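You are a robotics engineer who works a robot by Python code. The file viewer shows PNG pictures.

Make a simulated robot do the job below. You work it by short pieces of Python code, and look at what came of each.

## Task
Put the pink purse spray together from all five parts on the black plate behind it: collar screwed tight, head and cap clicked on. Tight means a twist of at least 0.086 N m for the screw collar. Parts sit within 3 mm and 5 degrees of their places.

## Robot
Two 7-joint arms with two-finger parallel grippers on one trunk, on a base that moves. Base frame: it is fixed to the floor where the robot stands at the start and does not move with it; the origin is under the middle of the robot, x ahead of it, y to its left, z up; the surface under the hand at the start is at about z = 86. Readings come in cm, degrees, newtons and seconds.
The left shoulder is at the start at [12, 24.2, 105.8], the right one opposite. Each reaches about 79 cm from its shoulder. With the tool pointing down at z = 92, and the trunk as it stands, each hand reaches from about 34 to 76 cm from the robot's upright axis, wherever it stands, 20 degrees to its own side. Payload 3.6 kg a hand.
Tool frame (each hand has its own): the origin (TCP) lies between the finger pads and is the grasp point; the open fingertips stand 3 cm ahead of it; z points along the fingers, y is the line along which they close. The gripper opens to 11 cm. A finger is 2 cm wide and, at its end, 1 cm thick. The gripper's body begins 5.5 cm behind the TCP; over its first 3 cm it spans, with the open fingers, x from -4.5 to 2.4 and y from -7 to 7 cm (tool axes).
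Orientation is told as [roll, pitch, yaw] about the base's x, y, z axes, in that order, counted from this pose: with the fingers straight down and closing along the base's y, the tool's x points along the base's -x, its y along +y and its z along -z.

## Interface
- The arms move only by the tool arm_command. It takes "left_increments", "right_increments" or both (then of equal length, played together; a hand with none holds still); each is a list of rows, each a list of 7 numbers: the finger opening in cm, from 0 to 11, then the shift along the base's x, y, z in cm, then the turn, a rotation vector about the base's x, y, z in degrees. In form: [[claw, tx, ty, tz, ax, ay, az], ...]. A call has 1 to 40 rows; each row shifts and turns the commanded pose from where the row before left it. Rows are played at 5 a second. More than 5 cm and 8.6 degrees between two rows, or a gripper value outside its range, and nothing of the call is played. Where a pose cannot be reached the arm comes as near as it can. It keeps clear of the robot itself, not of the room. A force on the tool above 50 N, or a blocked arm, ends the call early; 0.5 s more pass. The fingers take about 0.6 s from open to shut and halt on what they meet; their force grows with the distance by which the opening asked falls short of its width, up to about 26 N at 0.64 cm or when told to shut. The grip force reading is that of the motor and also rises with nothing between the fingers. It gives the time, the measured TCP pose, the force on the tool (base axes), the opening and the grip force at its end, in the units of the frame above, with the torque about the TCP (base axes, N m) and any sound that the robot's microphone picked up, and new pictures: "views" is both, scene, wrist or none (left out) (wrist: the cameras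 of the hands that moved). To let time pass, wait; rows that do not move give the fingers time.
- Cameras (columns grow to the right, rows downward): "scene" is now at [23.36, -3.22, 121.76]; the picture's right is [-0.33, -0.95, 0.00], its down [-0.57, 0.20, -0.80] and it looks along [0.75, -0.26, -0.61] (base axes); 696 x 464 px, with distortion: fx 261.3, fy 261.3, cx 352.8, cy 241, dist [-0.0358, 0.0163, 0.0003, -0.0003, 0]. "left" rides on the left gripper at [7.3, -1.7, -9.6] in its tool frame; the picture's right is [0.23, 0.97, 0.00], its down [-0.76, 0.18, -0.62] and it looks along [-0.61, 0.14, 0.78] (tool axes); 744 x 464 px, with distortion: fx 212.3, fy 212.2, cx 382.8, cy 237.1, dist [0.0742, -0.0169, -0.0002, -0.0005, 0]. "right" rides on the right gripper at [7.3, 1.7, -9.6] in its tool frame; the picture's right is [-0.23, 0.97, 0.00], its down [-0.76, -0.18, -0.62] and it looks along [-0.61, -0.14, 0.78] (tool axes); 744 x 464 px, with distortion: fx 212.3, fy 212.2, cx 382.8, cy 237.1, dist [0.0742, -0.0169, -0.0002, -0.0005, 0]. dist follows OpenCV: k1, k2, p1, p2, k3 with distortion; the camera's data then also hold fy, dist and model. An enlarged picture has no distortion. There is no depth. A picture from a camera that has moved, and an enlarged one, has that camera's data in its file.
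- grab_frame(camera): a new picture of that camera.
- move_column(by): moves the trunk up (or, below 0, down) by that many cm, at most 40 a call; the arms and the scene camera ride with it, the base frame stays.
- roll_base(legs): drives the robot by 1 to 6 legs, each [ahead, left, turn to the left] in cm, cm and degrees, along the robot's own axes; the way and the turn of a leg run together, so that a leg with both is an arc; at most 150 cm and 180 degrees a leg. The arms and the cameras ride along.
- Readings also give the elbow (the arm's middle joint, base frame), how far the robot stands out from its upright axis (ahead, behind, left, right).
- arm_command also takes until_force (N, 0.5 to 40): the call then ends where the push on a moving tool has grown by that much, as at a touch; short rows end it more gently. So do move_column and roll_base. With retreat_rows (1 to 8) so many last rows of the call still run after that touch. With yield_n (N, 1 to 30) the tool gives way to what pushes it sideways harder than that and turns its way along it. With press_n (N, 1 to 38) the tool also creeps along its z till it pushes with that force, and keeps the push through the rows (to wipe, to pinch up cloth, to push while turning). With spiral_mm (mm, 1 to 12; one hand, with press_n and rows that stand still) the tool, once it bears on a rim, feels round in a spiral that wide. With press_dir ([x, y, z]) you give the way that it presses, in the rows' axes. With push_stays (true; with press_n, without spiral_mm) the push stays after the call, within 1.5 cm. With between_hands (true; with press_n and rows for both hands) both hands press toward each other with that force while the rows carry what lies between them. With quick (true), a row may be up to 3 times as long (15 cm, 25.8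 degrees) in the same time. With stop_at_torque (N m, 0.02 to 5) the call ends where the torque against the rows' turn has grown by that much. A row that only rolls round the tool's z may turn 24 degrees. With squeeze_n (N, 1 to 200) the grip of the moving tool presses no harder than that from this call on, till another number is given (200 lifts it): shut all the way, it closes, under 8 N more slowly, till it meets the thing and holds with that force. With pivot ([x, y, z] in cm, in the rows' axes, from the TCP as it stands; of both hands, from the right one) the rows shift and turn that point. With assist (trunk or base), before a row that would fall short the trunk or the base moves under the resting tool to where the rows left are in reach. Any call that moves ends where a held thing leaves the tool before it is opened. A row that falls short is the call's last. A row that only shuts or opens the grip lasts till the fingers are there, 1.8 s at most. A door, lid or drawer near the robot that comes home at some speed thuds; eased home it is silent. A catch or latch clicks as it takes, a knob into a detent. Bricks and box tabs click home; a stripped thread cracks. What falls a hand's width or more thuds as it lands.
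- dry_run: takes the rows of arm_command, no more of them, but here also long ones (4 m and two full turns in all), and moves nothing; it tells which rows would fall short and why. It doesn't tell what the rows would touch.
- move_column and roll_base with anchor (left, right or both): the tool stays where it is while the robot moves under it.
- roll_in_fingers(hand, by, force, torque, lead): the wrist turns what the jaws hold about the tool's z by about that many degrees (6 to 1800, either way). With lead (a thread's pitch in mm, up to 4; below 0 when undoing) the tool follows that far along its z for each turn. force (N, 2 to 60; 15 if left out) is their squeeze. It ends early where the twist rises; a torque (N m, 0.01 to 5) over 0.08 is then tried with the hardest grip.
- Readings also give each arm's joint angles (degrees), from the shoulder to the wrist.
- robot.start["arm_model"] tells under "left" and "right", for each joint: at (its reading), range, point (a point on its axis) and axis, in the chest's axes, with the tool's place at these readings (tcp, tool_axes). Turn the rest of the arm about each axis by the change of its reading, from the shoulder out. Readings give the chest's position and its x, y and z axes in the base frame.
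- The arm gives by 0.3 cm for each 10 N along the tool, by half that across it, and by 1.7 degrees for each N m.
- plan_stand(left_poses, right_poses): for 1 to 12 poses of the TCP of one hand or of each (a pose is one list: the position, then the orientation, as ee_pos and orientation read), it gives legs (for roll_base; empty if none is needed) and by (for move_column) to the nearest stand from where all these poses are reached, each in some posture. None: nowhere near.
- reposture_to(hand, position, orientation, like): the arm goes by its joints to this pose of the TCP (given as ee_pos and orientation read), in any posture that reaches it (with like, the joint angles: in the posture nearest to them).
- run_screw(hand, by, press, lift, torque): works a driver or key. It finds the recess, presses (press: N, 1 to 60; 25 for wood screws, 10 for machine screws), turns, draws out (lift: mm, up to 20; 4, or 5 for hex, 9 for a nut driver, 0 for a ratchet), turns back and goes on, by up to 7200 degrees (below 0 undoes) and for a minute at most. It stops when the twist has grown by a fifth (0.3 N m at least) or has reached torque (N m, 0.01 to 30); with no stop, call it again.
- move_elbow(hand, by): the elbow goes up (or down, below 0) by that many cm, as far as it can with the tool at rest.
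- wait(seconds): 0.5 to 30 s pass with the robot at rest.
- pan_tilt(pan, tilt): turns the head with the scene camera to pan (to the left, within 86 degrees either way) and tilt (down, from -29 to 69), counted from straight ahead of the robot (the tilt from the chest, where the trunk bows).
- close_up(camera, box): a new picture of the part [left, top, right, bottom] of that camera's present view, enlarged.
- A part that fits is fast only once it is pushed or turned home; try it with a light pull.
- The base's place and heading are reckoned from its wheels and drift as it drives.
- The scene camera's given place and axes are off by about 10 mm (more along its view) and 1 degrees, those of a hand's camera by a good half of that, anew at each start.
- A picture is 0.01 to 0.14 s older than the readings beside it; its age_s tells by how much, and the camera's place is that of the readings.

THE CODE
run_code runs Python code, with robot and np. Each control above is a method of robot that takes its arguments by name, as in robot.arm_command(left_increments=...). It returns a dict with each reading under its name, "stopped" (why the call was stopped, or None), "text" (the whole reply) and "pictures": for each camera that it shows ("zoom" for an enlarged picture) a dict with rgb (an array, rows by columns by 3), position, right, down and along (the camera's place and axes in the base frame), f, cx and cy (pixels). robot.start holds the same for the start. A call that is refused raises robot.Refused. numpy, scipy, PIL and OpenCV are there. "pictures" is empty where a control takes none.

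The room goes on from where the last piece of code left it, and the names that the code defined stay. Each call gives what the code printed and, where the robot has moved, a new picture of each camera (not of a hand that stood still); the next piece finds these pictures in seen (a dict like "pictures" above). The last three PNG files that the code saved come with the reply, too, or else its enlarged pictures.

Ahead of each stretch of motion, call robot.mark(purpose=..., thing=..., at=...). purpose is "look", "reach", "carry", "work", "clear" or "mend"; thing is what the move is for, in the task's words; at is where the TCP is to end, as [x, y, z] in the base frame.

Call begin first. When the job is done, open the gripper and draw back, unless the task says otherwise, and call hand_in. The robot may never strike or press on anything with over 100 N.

Request:
begin()

```text
The code runs in /workdir/runs/start0.
clock: 0.0
left_ee_pos: [40.06, 9.36, 119.12]
left_orientation: [0.0, 0.1, 0.0]
left_contact_force: [0.1, 0.0, 0.0]
left_torque: [-0.01, -0.01, 0.02]
left_gripper_width: 11.0
left_grip_force: 0.1
left_joint angles: [153.1, 25.5, -87.1, 93.7, -96.8, 137.8, -155.5]
left_elbow: [31.91, 34.71, 127.38]
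right_ee_pos: [34.79, -22.07, 112.24]
right_orientation: [0.0, 0.1, 0.0]
right_contact_force: [-0.7, -1.5, -1.1]
right_torque: [0.02, -0.01, -0.03]
right_gripper_width: 10.97
right_grip_force: 0.1
right_joint angles: [142.0, 53.1, -75.4, 122.3, -104.0, 145.5, -157.3]
right_elbow: [28.64, -47.53, 118.65]
trunk travel left (down, up): [-17.7, 58.6]
robot x, y, heading: [-0.19, 0.0, -0.1]
stands out: [45.5, 27.0, 41.2, 54.2]
chest position: [10.17, 0.04, 106.37]
chest axes: [[0.9601, 0.0, -0.2798], [0.0, 1.0, 0.0001], [0.2798, -0.0001, 0.9601]]
head pan, tilt: [-19.0, 37.3]
at 0 s; pictures: scene, right, left
```

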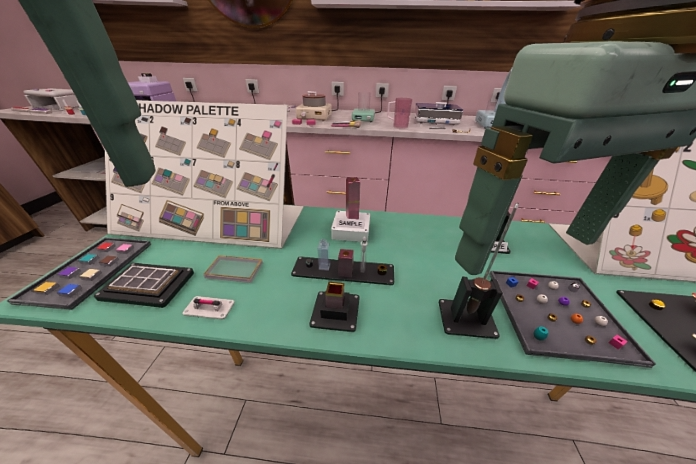

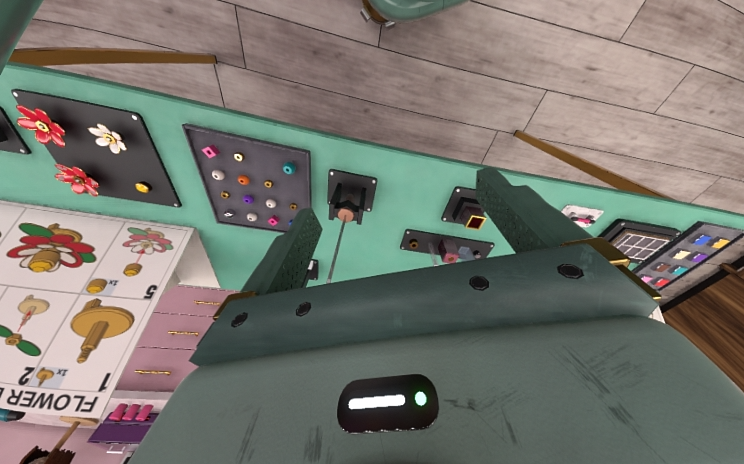

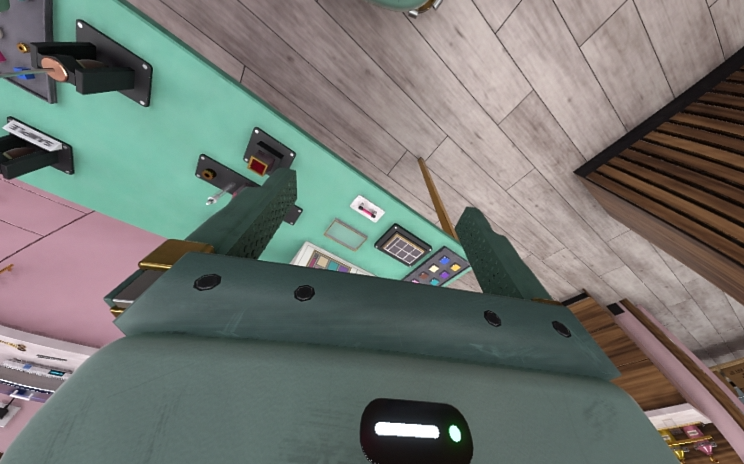

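```python
from PIL import Image
def sv(p,n): Image.fromarray(p['rgb']).save(n)
print(robot.start.keys())
for k,v in robot.start['pictures'].items(): print(k,{a:b for a,b in v.items() if a!='rgb'})
r=robot.close_up(camera='scene',box=[285,220,405,300]); z1=r['pictures']['zoom']; sv(z1,'a.png')
print({a:b for a,b in z1.items() if a!='rgb'}, z1['rgb'].shape)
r=robot.close_up(camera='scene',box=[285,265,395,340]); z2=r['pictures']['zoom']; sv(z2,'b.png')
r=robot.close_up(camera='scene',box=[295,168,410,245]); z3=r['pictures']['zoom']; sv(z3,'c.png')
```

```text
dict_keys(['stopped', 'text', 'clock', 'left_ee_pos', 'left_orientation', 'left_contact_force', 'left_torque', 'left_gripper_width', 'left_grip_force', 'left_joint angles', 'left_elbow', 'right_ee_pos', 'right_orientation', 'right_contact_force', 'right_torque', 'right_gripper_width', 'right_grip_force', 'right_joint angles', 'right_elbow', 'trunk travel left (down, up)', 'robot x, y, heading', 'stands out', 'chest position', 'chest axes', 'head pan, tilt', 'pictures', 'arm_model'])
scene {'position': array([ 23.36,  -3.22, 121.76]), 'right': array([-3.252e-01, -9.457e-01,  1.000e-04]), 'down': array([-0.5729,  0.1969, -0.7956]), 'along': array([ 0.7523, -0.2588, -0.6058]), 'f': 261.3, 'cx': 352.8, 'cy': 241.0, 'fy': 261.3, 'dist': array([-0.0358,  0.0163,  0.0003, -0.0003,  0.    ]), 'model': 'radial', 'age_s': 0.038}
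right {'position': array([ 27.48, -20.34, 121.7 ]), 'right': array([ 0.2261,  0.9741, -0.001 ]), 'down': array([ 0.7634, -0.1765,  0.6213]), 'along': array([ 0.605 , -0.1412, -0.7836]), 'f': 212.3, 'cx': 382.8, 'cy': 237.1, 'fy': 212.2, 'dist': array([ 0.0742, -0.0169, -0.0002, -0.0005,  0.    ]), 'model': 'radial', 'age_s': 0.029}
left {'position': array([ 32.74,   7.77, 128.78]), 'right': array([-2.288e-01,  9.735e-01, -4.000e-04]), 'down': array([0.7613, 0.1792, 0.6231]), 'along': array([ 0.6068,  0.1423, -0.7821]), 'f': 212.3, 'cx': 382.8, 'cy': 237.1, 'fy': 212.2, 'dist': array([ 0.0742, -0.0169, -0.0002, -0.0005,  0.    ]), 'model': 'radial', 'age_s': 0.041}
{'position': array([ 23.36,  -3.22, 121.76]), 'right': array([-3.252e-01, -9.457e-01,  1.000e-04]), 'down': array([-0.5729,  0.1969, -0.7956]), 'along': array([ 0.7523, -0.2588, -0.6058]), 'f': 1496.1, 'cx': 392.8, 'cy': 120.6, 'age_s': 0.038} (460, 696, 3)
at 0 s; pictures: a.png, b.png, c.png
```

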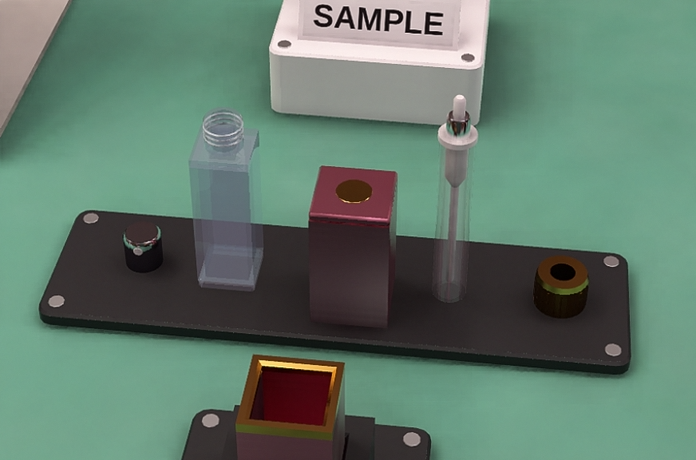

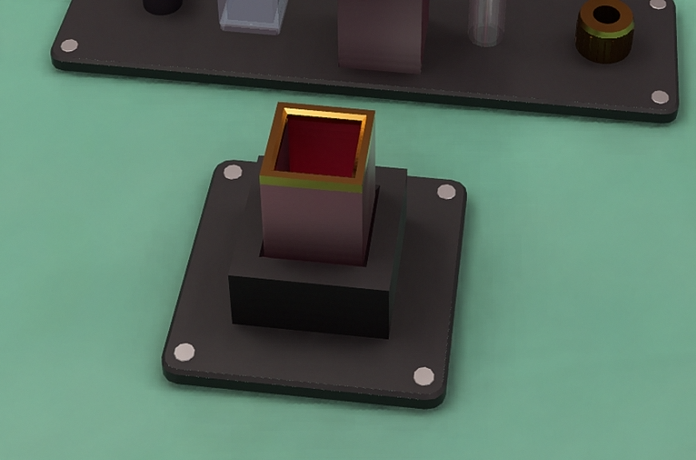

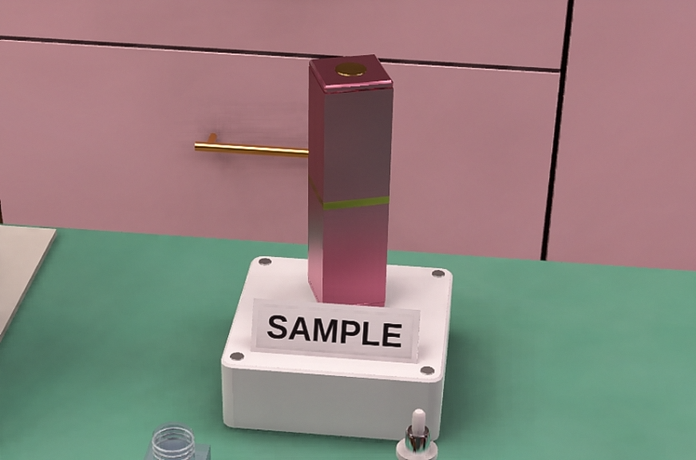

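```python
def zoom(cam,box,n=None):
    p=robot.close_up(camera=cam,box=box)['pictures']['zoom']
    if n: sv(p,n)
    return p
za=zoom('scene',[298,234,358,280],'a.png')
zb=zoom('scene',[335,232,400,282],'b.png')
zc=zoom('right',[395,175,505,275],'c.png')
for z in (za,zb,zc): print(z['f'],z['cx'],z['cy'],z['rgb'].shape)
print(robot.start['arm_model'])
```

```text
2605.6 595.7 70.0 (460, 696, 3)
2400.3 212.5 82.6 (460, 696, 3)
985.0 66.1 286.4 (462, 744, 3)
{'left': {'at': [153.1, 25.49, -87.11, 93.66, -96.76, 137.78, -155.46], 'range': [[-66.0, 170.0], [-23.0, 147.0], [-147.0, 147.0], [2.0, 144.0], [-164.0, 164.0], [-164.0, 164.0], [-172.0, 172.0]], 'point': [[1.93, 17.38, 0.01], [1.93, 24.18, 0.01], [5.75, 28.21, 7.55], [15.1, 34.98, 26.32], [17.44, 27.52, 32.0], [19.85, 9.36, 38.93], [21.39, 9.36, 33.65]], 'axis': [[0.0, -1.0, 0.0001], [-0.892, 0.0001, 0.452], [-0.408, -0.4304, -0.8052], [0.9007, -0.0456, -0.432], [-0.1229, 0.9271, -0.354], [0.2051, 0.7882, 0.5802], [-0.2794, 0.0005, 0.9602]], 'slides': [False, False, False, False, False, False, False], 'tcp': [25.16, 9.35, 20.69], 'tool_axes': [[-0.9602, -0.0008, -0.2794], [-0.0007, 1.0, -0.0007], [0.2794, -0.0005, -0.9602]]}, 'right': {'at': [142.02, 53.13, -75.41, 122.29, -104.03, 145.54, -157.26], 'range': [[-66.0, 170.0], [-23.0, 147.0], [-147.0, 147.0], [2.0, 144.0], [-164.0, 164.0], [-164.0, 164.0], [-172.0, 172.0]], 'point': [[1.93, -17.36, 0.01], [1.93, -24.16, 0.02], [5.38, -31.65, 4.44], [14.25, -47.43, 17.01], [15.94, -40.03, 23.0], [16.67, -22.05, 30.73], [18.21, -22.05, 25.45]], 'axis': [[0.0, -1.0, 0.0001], [0.7886, -0.0001, -0.6149], [0.3689, -0.8, 0.4733], [-0.8871, -0.1511, 0.4361], [0.0375, 0.9182, 0.3942], [-0.1815, 0.7985, -0.574], [0.2798, -0.0001, -0.9601]], 'slides': [False, False, False, False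, False, False, False], 'tcp': [21.99, -22.05, 12.48], 'tool_axes': [[-0.96, -0.0002, -0.2798], [-0.0001, 1.0, -0.0001], [0.2798, -0.0001, -0.9601]]}}
at 0 s; pictures: a.png, b.png, c.png
```

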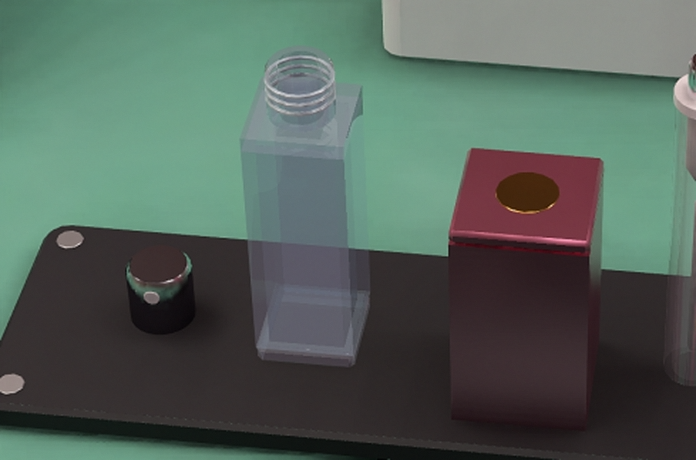

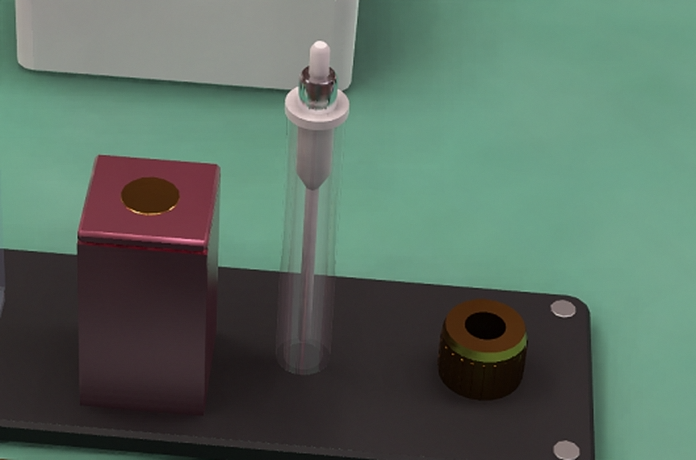

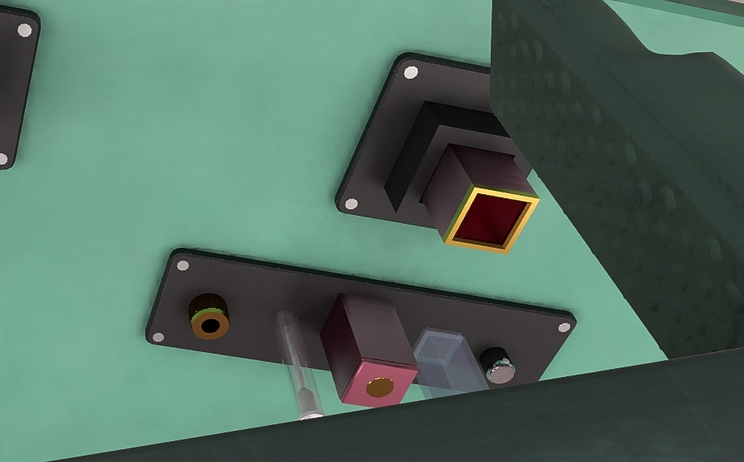

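```python
zd=zoom('left',[190,120,314,230],'a.png')
print(zd['f'],zd['cx'],zd['cy'],zd['rgb'].shape)
def up(p,box,s,n,grid=10):
    from PIL import ImageDraw
    im=Image.fromarray(p['rgb']).crop(box).resize(((box[2]-box[0])*s,(box[3]-box[1])*s),Image.BICUBIC)
    d=ImageDraw.Draw(im)
    if grid:
        for x in range((box[0]//grid+1)*grid,box[2],grid):
            X=(x+0.5-box[0])*s; d.line([X,0,X,6],fill=(255,255,0)); 
            if (x//grid)%2==0: d.text((X-8,7),str(x),fill=(255,255,0))
        for y in range((box[1]//grid+1)*grid,box[3],grid):
            Y=(y+0.5-box[1])*s; d.line([0,Y,6,Y],fill=(255,255,0)); 
            if (y//grid)%2==0: d.text((8,Y-5),str(y),fill=(255,255,0))
    im.save(n)
def ray(p,u,v):
    d=p['along']+p['right']*(u-p['cx'])/p['f']+p['down']*(v-p['cy'])/p['f']
    return np.array(p['position']),d/np.linalg.norm(d)
def onz(p,u,v,z):
    o,d=ray(p,u,v); return o+d*(z-o[2])/d[2]
def tri(obs):
    A=np.zeros((3,3));b=np.zeros(3)
    R=[ray(*o) for o in obs]
    for o,d in R:
        M=np.eye(3)-np.outer(d,d);A+=M;b+=M@o
    x=np.linalg.solve(A,b)
    return x,[round(float(np.linalg.norm(np.cross(x-o,d))),2) for o,d in R]
np.set_printoptions(precision=3,suppress=True)
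print('plate screws')
print(tri([(z1,613,350),(zc,182.5,265)]))
print(tri([(z1,611,261),(zc,158,337)]))
print(tri([(z1,56,301),(zc,564,327)]))
print('holder',tri([(z2,424,376),(zc,411,72)]),tri([(z2,446,191),(zc,351,203)]))
print('collar',tri([(z1,562,271),(zc,210,326)]))
print('cap',tri([(z1,353,191),(zc,379.5,387)]))
print('head',tri([(z1,142,233),(zc,501,373)]))
print('body',tri([(z2,362,180),(zc,473,187)]),tri([(z2,260,176),(zc,539,198)]),tri([(z2,278,102),(zc,508,254)]),tri([(z2,375,110),(zc,444,245)]))
```

```text
913.2 911.9 490.6 (462, 744, 3)
plate screws
(array([ 54.363, -21.395,  85.989]), [0.54, 0.54])
(array([ 58.255, -23.187,  86.091]), [0.56, 0.56])
(array([62.329, -4.316, 86.041]), [0.32, 0.32])
holder (array([ 47.193, -11.174,  85.888]), [0.41, 0.41]) (array([ 52.842, -13.803,  85.974]), [0.42, 0.42])
collar (array([ 57.039, -20.668,  87.391]), [0.51, 0.51])
cap (array([ 59.103, -14.018,  90.968]), [0.4, 0.4])
head (array([63.279, -7.623, 87.415]), [0.34, 0.34])
body (array([ 49.522, -10.383,  91.162]), [0.3, 0.3]) (array([50.581, -7.996, 91.093]), [0.33, 0.33]) (array([52.814, -9.058, 91.248]), [0.35, 0.35]) (array([ 51.834, -11.426,  91.169]), [0.4, 0.4])
at 0 s; pictures: a.png
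```

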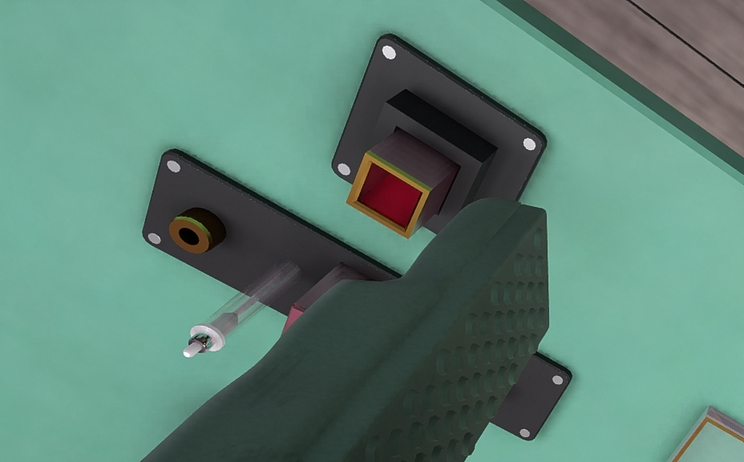

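```python
import cv2
from scipy.spatial.transform import Rotation as Rot
from scipy.optimize import least_squares
def blob(p,u,v,r=16):
    u0,v0=int(round(u))-r,int(round(v))-r
    u0=max(u0,0);v0=max(v0,0)
    g=p['rgb'][v0:v0+2*r+1,u0:u0+2*r+1].astype(float)
    g=np.minimum(g[...,0],g[...,2])-np.clip(g[...,1]-g[...,0],0,None)*1.5
    cu,cv=int(round(u))-u0,int(round(v))-v0
    hi=np.median(g[cv-1:cv+2,cu-1:cu+2]); lo=np.median(g[g<hi*0.6])
    m=(g>(hi+lo)/2).astype(np.uint8)
    n,l=cv2.connectedComponents(m); k=(l==l[cv,cu]).astype(np.uint8)
    k2=cv2.dilate(k,np.ones((3,3),np.uint8))
    w=np.clip((g-lo)/(hi-lo),0,1)*k2
    yy,xx=np.mgrid[:g.shape[0],:g.shape[1]]
    return (u0+(w*xx).sum()/w.sum(), v0+(w*yy).sum()/w.sum(), int(k.sum()))
R0=np.diag([-1.,1,-1])
def Rtool(o): return Rot.from_euler('xyz',o,degrees=True).as_matrix()@R0
OBS=[]  # (cam, pic, name, u, v, sigma px)
def addblob(cam,p,name,u,v,r=16):
    b=blob(p,u,v,r); print(cam,name,np.round(b,1)); OBS.append((cam,p,name,b[0],b[1],0.5))
def addpt(cam,p,name,u,v,s=1.2): OBS.append((cam,p,name,u,v,s))
# names: P=parts plate, H=holder; n/f near/far; l/r
for n,u,v in [('Pnr',613,350),('Pfr',611,261),('Pnl',56,301),('Pfl',91,218),('Hfl',210,420),('Hfr',412,439),('Snl',284,43),('Snr',468,57)]: addblob('scene',z1,n,u,v) if n[0]!='S' else None
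for n,u,v in [('Hnr',424,376),('Hfr',446,191),('Hnl',184,352),('Hfl',233,172),('Pnl',69,45),('Pnr',660,97)]: addblob('scene',z2,n,u,v)
for n,u,v in [('Pnr',182,265),('Pfr',158,337),('Pnl',564,327),('Hnr',411,72),('Hfr',351,203)]: addblob('right',zc,n,u,v,12)
for n,u,v in [('Pnr',174,166),('Pfr',154,238),('Pnl',557,380),('Pfl',524,433),('Hnr',389,52),('Hfr',344,169),('Hnl',530,144)]: addblob('left',zd,n,u,v,12)
ze=zoom('scene',[430,225,546,345],'a.png')
zf=zoom('right',[285,160,409,240],'b.png')
zg=zoom('left',[40,10,180,120],'c.png')
```

```text
scene Pnr [612.7 349.5 159. ]
scene Pfr [610.9 261.1 135. ]
scene Pnl [ 56.  300.8 147. ]
scene Pfl [ 90.4 217.8 126. ]
scene Hfl [210.1 420.1 182. ]
scene Hfr [411.4 438.8 190. ]
scene Hnr [423.4 375.9 293. ]
scene Hfr [446.  191.4 212. ]
scene Hnl [183.9 351.7 284. ]
scene Hfl [232.3 171.6 208. ]
scene Pnl [ 68.9  45.1 163. ]
scene Pnr [659.6  96.7 177. ]
right Pnr [182.4 265.1  90. ]
right Pfr [157.9 336.9  80. ]
right Pnl [563.8 327.   80. ]
right Hnr [410.6  72.  138. ]
right Hfr [350.9 203.6 103. ]
left Pnr [173.2 165.9 112. ]
left Pfr [153.9 238.  100. ]
left Pnl [557.2 379.6  73. ]
left Pfl [524.3 432.6  64. ]
left Hnr [388.5  51.9 136. ]
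left Hfr [343.6 168.9 108. ]
left Hnl [529.  143.7 111. ]
at 0 s; pictures: a.png, b.png, c.png
```

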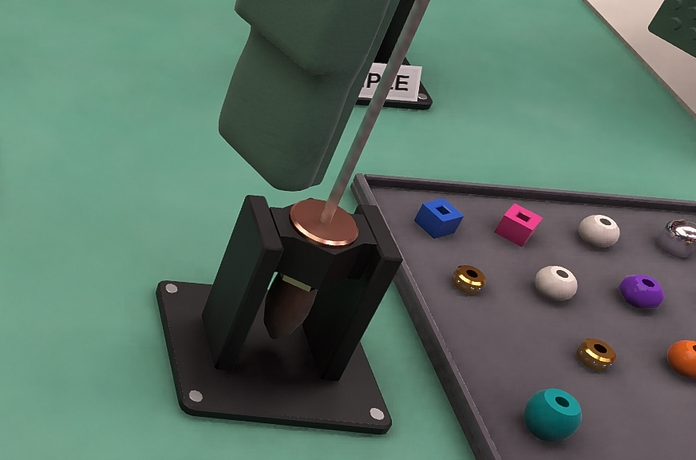

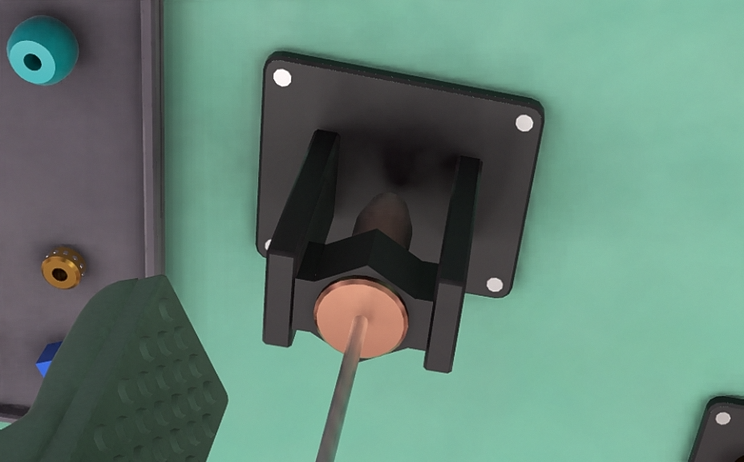

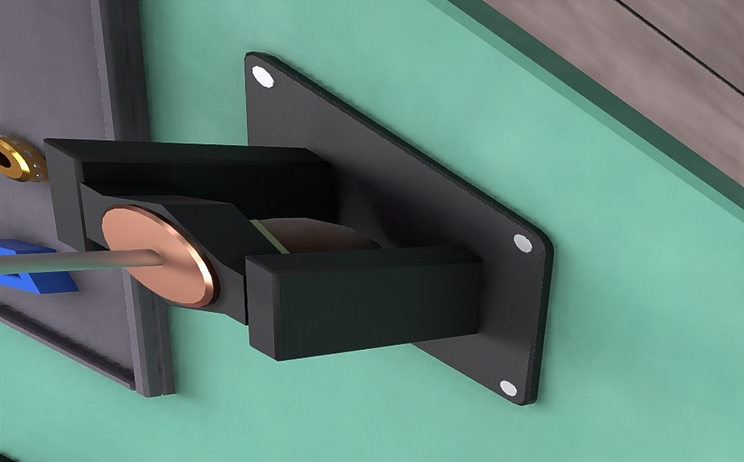

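```python
for n,u,v in [('Qnr',377,413),('Qnl',195,396),('Qfl',171,289)]: addblob('scene',ze,n,u,v,12)
for n,u,v in [('Qnr',282,77),('Qnl',524,123),('Qfl',494,285),('Pnr',723,418)]: addblob('right',zf,n,u,v,13)
for n,u,v in [('Qnr',262,76),('Qnl',523,243),('Qfl',508,388)]: addblob('left',zg,n,u,v,14)
zh=zoom('right',[240,195,364,275],'a.png')
zi=zoom('right',[455,160,579,240],'b.png')
zj=zoom('scene',[500,180,616,260],'c.png')
```

```text
scene Qnr [376.5 413.5 120. ]
scene Qnl [195.2 395.7 119. ]
scene Qfl [171.  287.9  81. ]
right Qnr [281.9  77.2 242. ]
right Qnl [524.  122.6 224. ]
right Qfl [494.3 284.3 178. ]
right Pnr [722.6 417.9 141. ]
left Qnr [262.5  76.4 276. ]
left Qnl [522.4 242.8 221. ]
left Qfl [508.  387.9 172. ]
at 0 s; pictures: a.png, b.png, c.png
```

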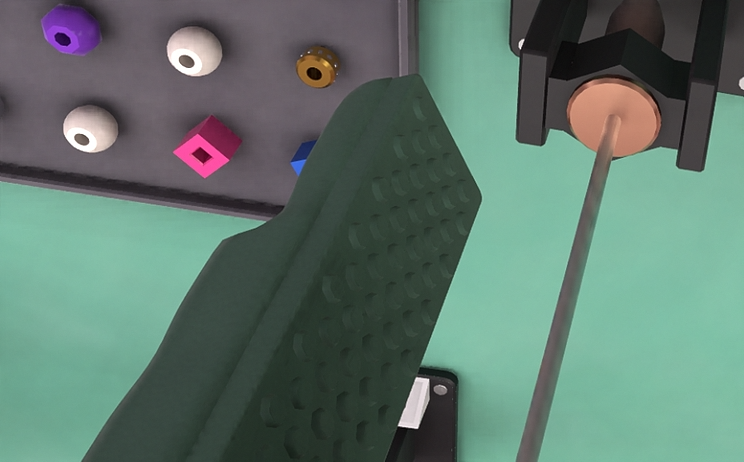

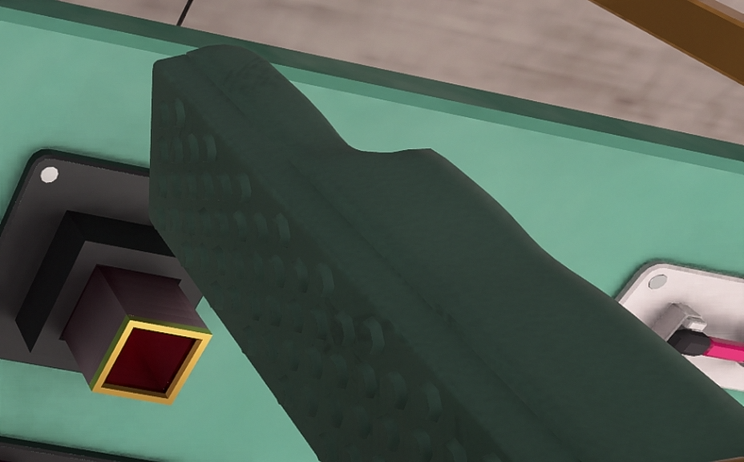

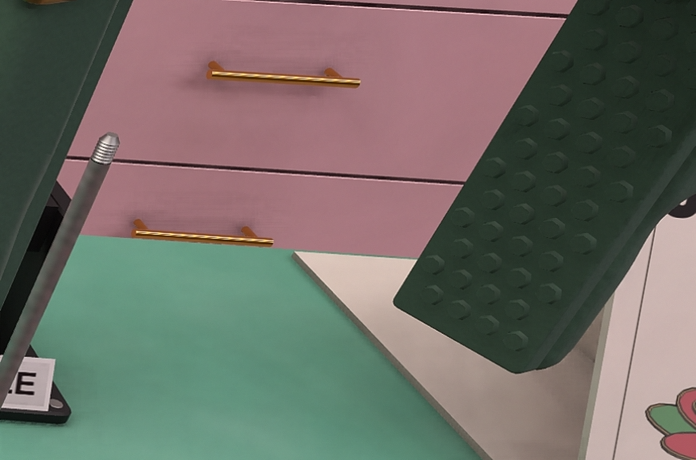

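```python
addblob('right',zi,'Hnr',49,174,13)
st=robot.start
TOOLOBS=[] # cam,pic,(sx,sy),u,v,pos,ori,width
for cam,p,s,u,v in [('right',zh,(1,-1),417,72),('right',zh,(-1,-1),483,199),('right',zi,(1,1),153,60),('right',zi,(-1,1),149.5,219),('scene',zj,(-1,-1),391,304),('scene',zj,(1,-1),521,376)]:
    TOOLOBS.append((cam,p,s,u,v,np.array(st['right_ee_pos']),st['right_orientation'],st['right_gripper_width']))
CAMS=['scene','right','left']
def corr(p,e):
    A=np.array([p['right'],p['down'],p['along']]).T
    U,_,Vt=np.linalg.svd(A);A=U@Vt
    B=A@Rot.from_rotvec(np.radians(e[3:])).as_matrix()
    q=dict(p); q['position']=np.array(p['position'])+A@e[:3]; q['right'],q['down'],q['along']=B.T
    return q
def proj(p,X):
    d=np.asarray(X)-p['position']; z=d@p['along']
    return np.stack([p['cx']+p['f']*(d@p['right'])/z,p['cy']+p['f']*(d@p['down'])/z],-1)
def bundle(verbose=True):
    global E,PT,FG,ZP
    names=sorted({o[2] for o in OBS})
    x0=[np.zeros(18),[1,3,0],[86]]
    for n in names:
        o=[o for o in OBS if o[2]==n][0]; x0.append(onz(o[1],o[3],o[4],86))
    x0=np.concatenate(x0)
    def res(x):
        e={c:x[6*i:6*i+6] for i,c in enumerate(CAMS)}; fg=x[18:21]; zp=x[21]; P=dict(zip(names,x[22:].reshape(-1,3)))
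        r=[];cache={}
        def C(c,p):
            if id(p) not in cache: cache[id(p)]=corr(p,e[c])
            return cache[id(p)]
        for c,p,n,u,v,s in OBS: r+=list((proj(C(c,p),P[n])-[u,v])/s)
        for c,p,s,u,v,pos,ori,w in TOOLOBS:
            X=pos+Rtool(ori)@np.array([s[0]*fg[0],s[1]*(w/2+fg[2]),fg[1]]); r+=list((proj(C(c,p),X)-[u,v])/(2.5 if c=='right' else 6))
        r+=list(e['scene']/[.6,.6,1,.6,.6,.6])+list(e['right']/[.35,.35,.55,.35,.35,.35])+list(e['left']/[.35,.35,.55,.35,.35,.35])
        r+=list((fg-[1,3,0])/[.1,.1,.1])
        r+=[(P[n][2]-zp)/0.01 for n in names if n[0] in 'PHQ' and len(n)==3]
        return np.array(r)
    s=least_squares(res,x0); x=s.x
    sd=np.sqrt(np.diag(np.linalg.inv(s.jac.T@s.jac)))
    E={c:x[6*i:6*i+6] for i,c in enumerate(CAMS)};FG=x[18:21];ZP=x[21];PT=dict(zip(names,x[22:].reshape(-1,3)))
    if verbose:
        print('cost',s.cost,len(s.fun)); print(E,FG,ZP,sd[21])
        for i,n in enumerate(names): print(n,PT[n],sd[22+3*i:25+3*i])
        print(np.round(s.fun[:2*len(OBS)+2*len(TOOLOBS)],1))
bundle()
for a,b in [('Pnr','Pnl'),('Pnr','Pfr'),('Hnr','Hnl'),('Hnr','Hfr'),('Hfr','Hfl')]:
    d=PT[b]-PT[a]; print(a,b,np.linalg.norm(d),np.degrees(np.arctan2(d[1],d[0])))
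```

```text
right Hnr [ 49.  174.1 210. ]
cost 9.560636298439768 114
{'scene': array([-0.178, -0.463,  0.512,  0.985,  0.499, -0.922]), 'right': array([-0.621,  0.469, -0.235,  0.057, -0.168,  0.377]), 'left': array([-0.277,  0.24 ,  0.183, -0.186, -0.069,  0.306])} [0.981 3.045 0.042] 86.71744532233235 0.28195705094758866
Hfl [55.928 -8.814 86.717] [0.275 0.143 0.282]
Hfr [ 53.289 -14.518  86.717] [0.245 0.103 0.282]
Hnl [50.224 -6.185 86.718] [0.22  0.157 0.282]
Hnr [ 47.588 -11.888  86.718] [0.192 0.111 0.282]
Pfl [66.74  -6.933 86.718] [0.393 0.172 0.282]
Pfr [ 58.871 -23.946  86.717] [0.3   0.11  0.282]
Pnl [62.755 -5.093 86.717] [0.349 0.18  0.282]
Pnr [ 54.885 -22.106  86.717] [0.259 0.095 0.282]
Qfl [ 47.625 -28.568  86.717] [0.19  0.115 0.282]
Qnl [ 42.368 -26.145  86.717] [0.146 0.092 0.282]
Qnr [ 39.324 -32.748  86.718] [0.127 0.138 0.282]
[-0.2 -0.3 -0.  -0.2  0.1 -0.2  0.1  0.  -0.  -0.3 -0.1 -0.5 -0.1  0.1
  0.   0.3 -0.   0.2  0.   0.3  0.1  0.3 -0.   0.1  0.2  0.1  0.1 -0.1
  0.1  0.  -0.   0.3 -0.   0.   0.1 -0.3 -0.1 -0.1  0.1  0.2  0.2  0.
 -0.2  0.2  0.1 -0.2 -0.2  0.3 -0.1 -0.   0.  -0.1  0.2  0.2 -0.1 -0.1
  0.  -0.1  0.1  0.3 -0.3 -0.1  0.   0.  -0.   0.1  0.1 -0.1 -0.1 -0.3
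  0.1 -0.4 -0.2 -0.5  0.3  0.3 -0.3  0.6  0.3 -0.1 -0.  -0. ]
Pnr Pnl 18.745195989929076 65.17471396921349
Pnr Pfr 4.390516078999392 -24.775176966870795
Hnr Hnl 6.282922059266123 65.19036070666677
Hnr Hfr 6.279092022419925 -24.760566890655976
Hfr Hfl 6.284135129772593 65.17795978559352
at 0 s; pictures: none, as the robot has not moved
```

```python
S=lambda p:corr(p,E['scene']); Rr=lambda p:corr(p,E['right']); L=lambda p:corr(p,E['left'])
th=np.radians(-24.8); U=np.array([np.cos(th),np.sin(th),0]); V=np.array([-np.sin(th),np.cos(th),0]); Z=np.array([0,0,1.])
def H0(): return np.mean([PT[k] for k in ['Hfl','Hfr','Hnl','Hnr']],0)
def loc(X): d=np.asarray(X)-H0(); return np.array([d@U,d@V,d[2]])
def glob(l): return H0()+l[0]*U+l[1]*V+l[2]*Z
def T(*obs):
    x,r=tri(obs); return loc(x),r
print('plate centre',loc(np.mean([PT[k] for k in ['Pfl','Pfr','Pnl','Pnr']],0)))
print('collar',T((S(zb),485,325),(Rr(zc),210,326),(L(zd),188.5,235.5)))
print('cap',T((S(za),527.5,192),(Rr(zc),379.5,387)))
print('head',T((S(za),159,265),(Rr(zc),501,373)))
print('pump tip',T((S(zb),319.5,47),(L(zd),187,353)))
print('pump flange',T((S(zb),317,104),(L(zd),206,339)))
print('body',T((S(z2),362.5,180),(Rr(zi),129,318),(L(zd),430,193)),T((S(z2),260,175),(Rr(zi),212,333)),T((S(z2),278,102),(Rr(zi),172,404)),T((S(z2),375,110),(Rr(zi),91,391)))
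up(za,(220,30,400,180),5,'a.png');up(za,(100,220,400,380),3,'b.png');up(z2,(240,85,400,205),5,'c.png')
x,_=tri([(S(ze),327,221),(Rr(zf),362,318)]);print('rod base',x)
o,d=ray(S(zj),110,133);print('rod top',o+d*np.linalg.norm((x-o)[:2])/np.linalg.norm(d[:2]))
```

```text
plate centre [ 9.969  0.014 -0.   ]
collar (array([ 9.961, -7.574,  1.269]), [0.01, 0.02, 0.02])
cap (array([ 9.165, -0.58 ,  4.686]), [0.01, 0.01])
head (array([10.139,  6.883,  1.266]), [0.02, 0.02])
pump tip (array([ 9.946, -3.792,  8.089]), [0.0, 0.0])
pump flange (array([10.166, -3.811,  6.574]), [0.03, 0.03])
body (array([0.444, 0.013, 2.431]), [1.15, 0.48, 0.83]) (array([-1.358,  1.238,  5.005]), [0.02, 0.02]) (array([1.202, 1.254, 5.041]), [0.01, 0.01]) (array([ 1.287, -1.312,  4.964]), [0.0, 0.0])
rod base [ 43.224 -30.489  94.769]
rod top [ 43.313 -30.427 107.906]
at 0 s; pictures: a.png, b.png, c.png
```

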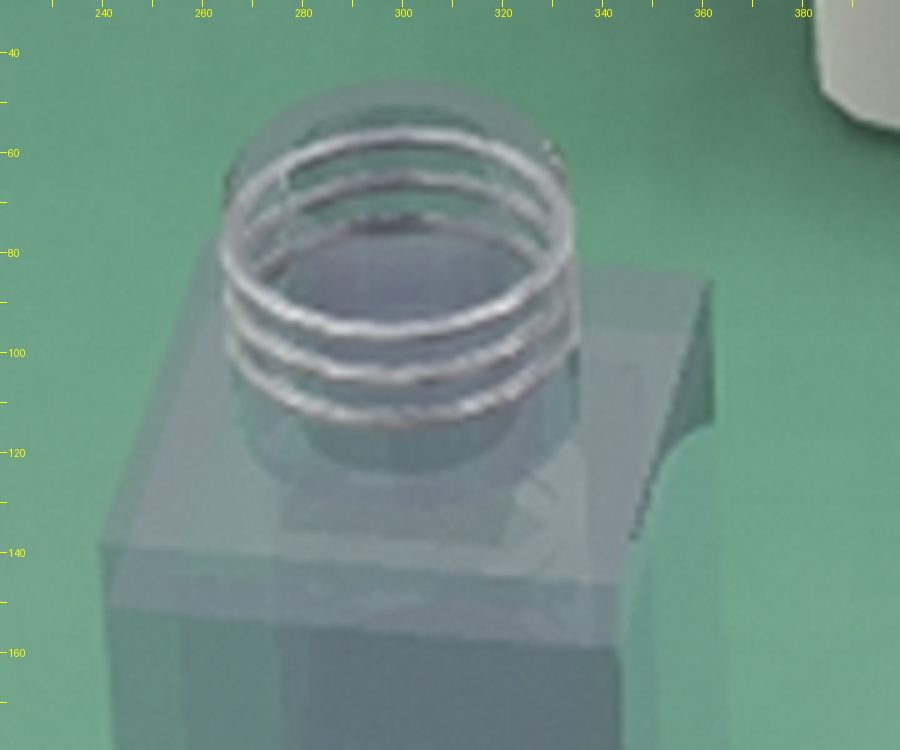

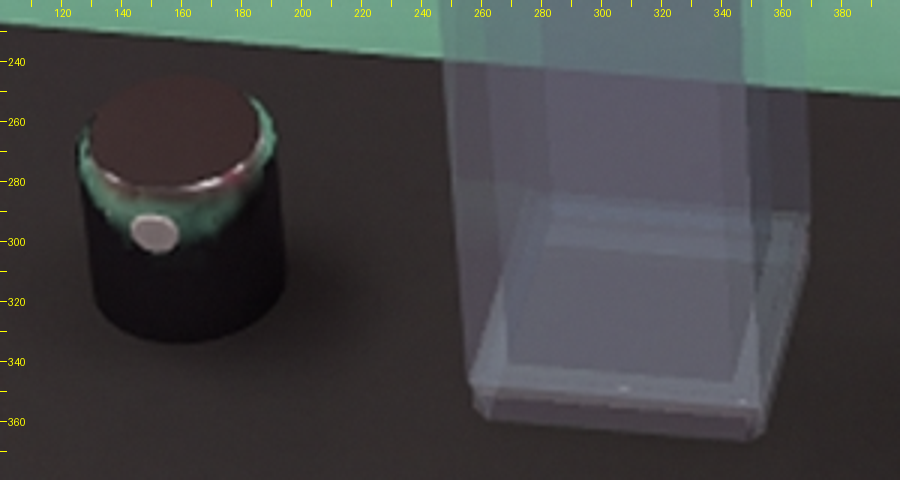

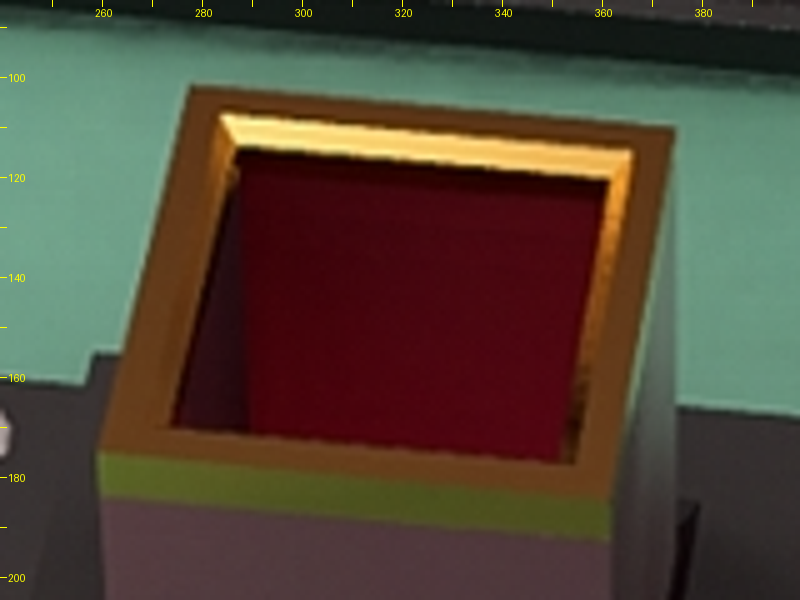

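```python
def PZ(p,u,v,h): return loc(onz(p,u,v,ZP+h))
def PU(p,u,v,uu):
    o,d=ray(p,u,v); t=(uu-(o-H0())@U)/(d@U); return loc(o+t*d)
def PV(p,u,v,vv):
    o,d=ray(p,u,v); t=(vv-(o-H0())@V)/(d@V); return loc(o+t*d)
print('vial bottom',[PZ(S(za),*q,0.2) for q in [(256,347),(355,354),(369,292),(274,285)]],[PZ(S(za),*q,0) for q in [(261,359),(351,366)]])
for h in (5.4,5.6,5.8): print('vial top',h,[PZ(S(za),*q,h) for q in [(239,138),(343,146),(362,85)]])
print('body',[PZ(S(z2),*q,5.0) for q in [(258.5,175),(362,184),(374.5,110),(277.5,101.5),(283,107),(366,114.5),(286.5,114),(361.5,120.5)]])
print('cap',[PZ(S(za),*q,4.65) for q in [(448,238),(592,248),(604,158),(468,148)]])
print('sample screws',[PZ(S(z3),*q,2.6) for q in [(236,356),(427,371),(438,273),(265,261)]],PZ(S(z3),225,427,-.4))
print('sample top',PU(S(z3),350,69,22))
print('pen sample',PZ(S(ze),423,97,0),PZ(Rr(zh),440,390,0))
tg=[glob([10,3.3,7.5]),glob([0,0,9]),glob([10,-7.6,3.2]),glob([10.1,6.9,3.2]),glob([0,0,18]),glob([10,-3.8,17])]
print(tg)
print(robot.plan_stand(left_poses=[list(t)+[0,0,65.2] for t in tg])['text'])
d=tg[2]-np.array(st['right_ee_pos'])
print(robot.dry_run(right_increments=[[5,*d,0,0,-114.8]])['text'])
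```

```text
vial bottom [array([9.19 , 4.802, 0.2  ]), array([9.232, 2.835, 0.2  ]), array([11.084,  2.883,  0.2  ]), array([11.056,  4.827,  0.2  ])] [array([ 9.074,  4.689, -0.   ]), array([ 9.094,  2.897, -0.   ])]
vial top 5.4 [array([9.201, 4.813, 5.4  ]), array([9.208, 2.863, 5.4  ]), array([11.114,  2.848,  5.4  ])]
vial top 5.6 [array([8.95 , 4.745, 5.6  ]), array([8.957, 2.809, 5.6  ]), array([10.849,  2.794,  5.6  ])]
vial top 5.8 [array([8.699, 4.678, 5.8  ]), array([8.706, 2.755, 5.8  ]), array([10.585,  2.739,  5.8  ])]
body [array([-1.337,  1.287,  5.   ]), array([-1.32 , -1.326,  5.   ]), array([ 1.253, -1.303,  5.   ]), array([1.249, 1.274, 5.   ]), array([1.068, 1.095, 5.   ]), array([ 1.064, -1.103,  5.   ]), array([0.829, 0.96 , 5.   ]), array([ 0.836, -1.016,  5.   ])]
cap [array([7.726, 0.693, 4.65 ]), array([ 7.775, -1.926,  4.65 ]), array([10.414, -1.875,  4.65 ]), array([10.391,  0.713,  4.65 ])]
sample screws [array([20.488,  3.625,  2.6  ]), array([20.421, -3.638,  2.6  ]), array([27.733, -3.625,  2.6  ]), array([27.743,  3.597,  2.6  ])] [19.977  4.049 -0.4  ]
sample top [22.    -0.359 13.725]
pen sample [ 20.425 -35.518  -0.   ] [ 20.565 -28.219  -0.   ]
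[array([ 62.219, -11.55 ,  94.217]), array([ 51.757, -10.351,  95.717]), array([ 57.647, -21.445,  89.917]), array([63.82 , -8.324, 89.917]), array([ 51.757, -10.351, 104.717]), array([ 59.241, -17.995, 103.717])]
legs: [[15.0, -15.0, 0.0]]
by: 0.0
every row is in reach
at 0 s; pictures: scene
```

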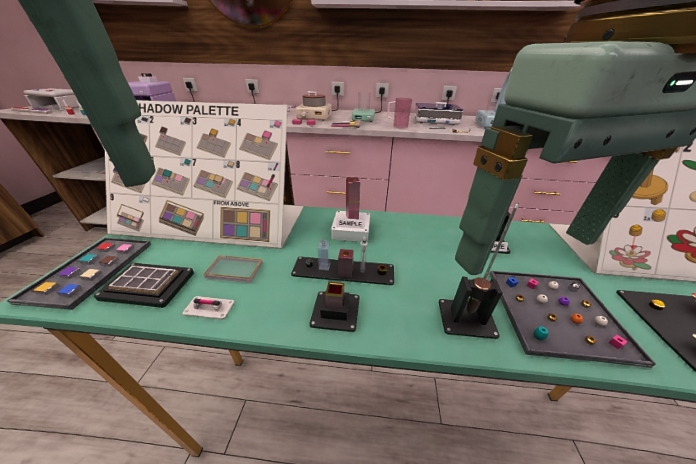

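```python
robot.mark(purpose='reach',thing='glass vial of the purse spray',at=[40.2,-8.4,119.1])
r=robot.roll_base(legs=[[0,0,-25]]); print(r['text'])
r=robot.pan_tilt(pan=20,tilt=40); print(r['text'])
last=r
```

```text
clock: 1.7
left_ee_pos: [40.34, -8.3, 119.06]
left_orientation: [0.0, 0.1, -24.6]
left_contact_force: [-0.3, 0.2, 0.3]
left_torque: [-0.01, 0.01, -0.01]
left_gripper_width: 11.0
left_grip_force: 0.2
left_joint angles: [153.1, 25.5, -87.2, 93.6, -96.8, 137.8, -155.6]
left_elbow: [43.44, 18.29, 127.38]
right_ee_pos: [22.43, -34.55, 112.1]
right_orientation: [0.0, 0.1, -24.6]
right_contact_force: [-0.3, 0.3, -0.2]
right_torque: [-0.01, -0.04, -0.01]
right_gripper_width: 10.97
right_grip_force: 0.0
right_joint angles: [142.0, 53.1, -75.4, 122.2, -104.0, 145.5, -157.3]
right_elbow: [6.06, -54.8, 118.71]
trunk travel left (down, up): [-17.7, 58.6]
robot x, y, heading: [-0.24, -0.14, -24.9]
stands out: [45.6, 30.7, 41.3, 54.1]
chest position: [9.14, -4.23, 106.36]
chest axes: [[0.8718, -0.4021, -0.2798], [0.4187, 0.9081, -0.0004], [0.2542, -0.1168, 0.9601]]
head pan, tilt: [-19.0, 37.3]
clock: 3.2
left_ee_pos: [40.32, -8.31, 119.07]
left_orientation: [0.0, 0.1, -24.5]
left_contact_force: [-0.6, -0.1, 0.2]
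left_torque: [0.03, 0.04, -0.02]
left_gripper_width: 11.0
left_grip_force: 0.1
left_joint angles: [153.1, 25.5, -87.2, 93.6, -96.8, 137.8, -155.5]
left_elbow: [43.44, 18.29, 127.38]
right_ee_pos: [22.43, -34.57, 112.09]
right_orientation: [0.0, 0.1, -24.6]
right_contact_force: [1.3, -0.4, -0.6]
right_torque: [0.01, -0.02, 0.0]
right_gripper_width: 10.97
right_grip_force: 0.0
right_joint angles: [142.1, 53.1, -75.4, 122.2, -104.0, 145.6, -157.3]
right_elbow: [6.34, -54.95, 118.65]
trunk travel left (down, up): [-17.7, 58.6]
robot x, y, heading: [-0.25, -0.15, -24.8]
stands out: [45.6, 30.7, 41.2, 54.2]
chest position: [9.12, -4.26, 106.36]
chest axes: [[0.8723, -0.4011, -0.2797], [0.4178, 0.9085, 0.0001], [0.2541, -0.1169, 0.9601]]
head pan, tilt: [20.0, 39.9]
at 3 s; pictures: scene, right, left
```

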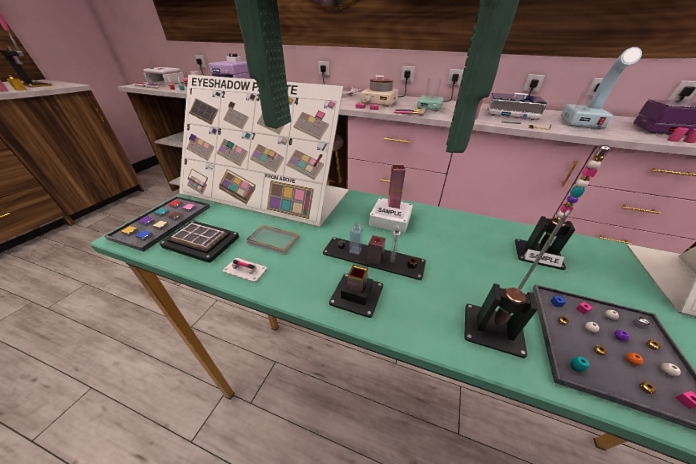

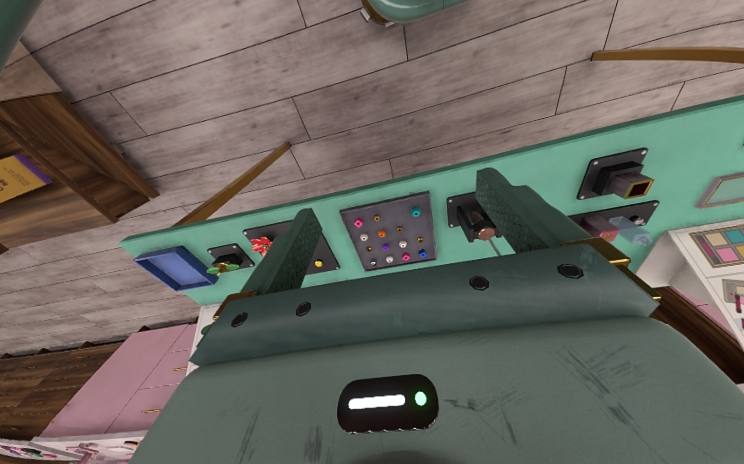

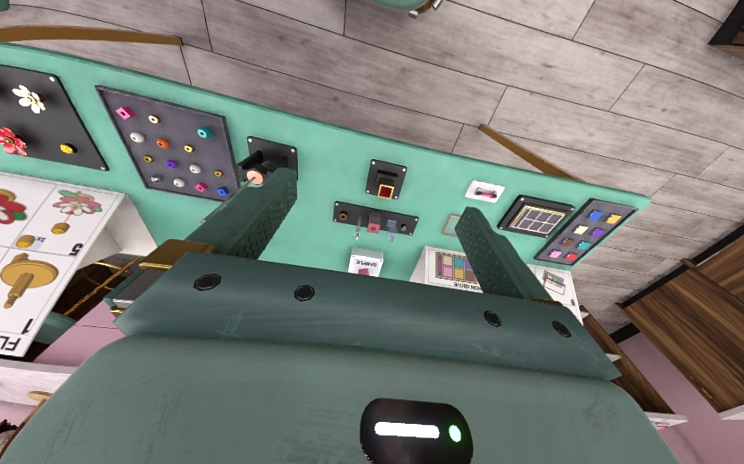

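```python
for o in OBS+TOOLOBS: o[1]['old']=True
s1=zoom('scene',[315,215,435,320],'a.png')
l1=zoom('left',[315,155,445,250],'b.png')
s2=zoom('scene',[440,275,560,365])
r1=zoom('right',[555,140,679,250])
s3=zoom('scene',[235,85,351,160]); s4=zoom('scene',[410,95,526,170])
l2=zoom('left',[215,130,339,230]); l3=zoom('left',[420,185,544,262])
def mont(ps,n,cols=2):
    ims=[Image.fromarray(p['rgb']) if isinstance(p,dict) else p for p in ps]
    w=max(i.width for i in ims);h=max(i.height for i in ims)
    M=Image.new('RGB',(w*cols,h*((len(ims)+cols-1)//cols)))
    for k,i in enumerate(ims): M.paste(i,((k%cols)*w,(k//cols)*h))
    M.save(n)
mont([s3,s4,l2,l3],'c.png')
def corners(r,fg=None):
    fg=FG if fg is None else fg
    return {(a,b):np.array(r['left_ee_pos'])+Rtool(r['left_orientation'])@np.array([a*fg[0],b*(r['left_gripper_width']/2+fg[2]),fg[1]]) for a in(1,-1) for b in (1,-1)}
for n,p in [('s3',S(s3)),('s4',S(s4)),('l2',L(l2)),('l3',L(l3))]: print(n,{k:proj(p,X).round() for k,X in corners(last).items()})
```

```text
s3 {(1, 1): array([247., 281.]), (1, -1): array([1254.,  420.]), (-1, 1): array([337., 237.]), (-1, -1): array([1269.,  356.])}
s4 {(1, 1): array([-791.,  223.]), (1, -1): array([205., 360.]), (-1, 1): array([-702.,  180.]), (-1, -1): array([220., 298.])}
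l2 {(1, 1): array([1251.,  340.]), (1, -1): array([469., 178.]), (-1, 1): array([1194.,  447.]), (-1, -1): array([471., 310.])}
l3 {(1, 1): array([302., 116.]), (1, -1): array([-699.,  -92.]), (-1, 1): array([229., 252.]), (-1, -1): array([-696.,   76.])}
at 3 s; pictures: a.png, b.png, c.png
```

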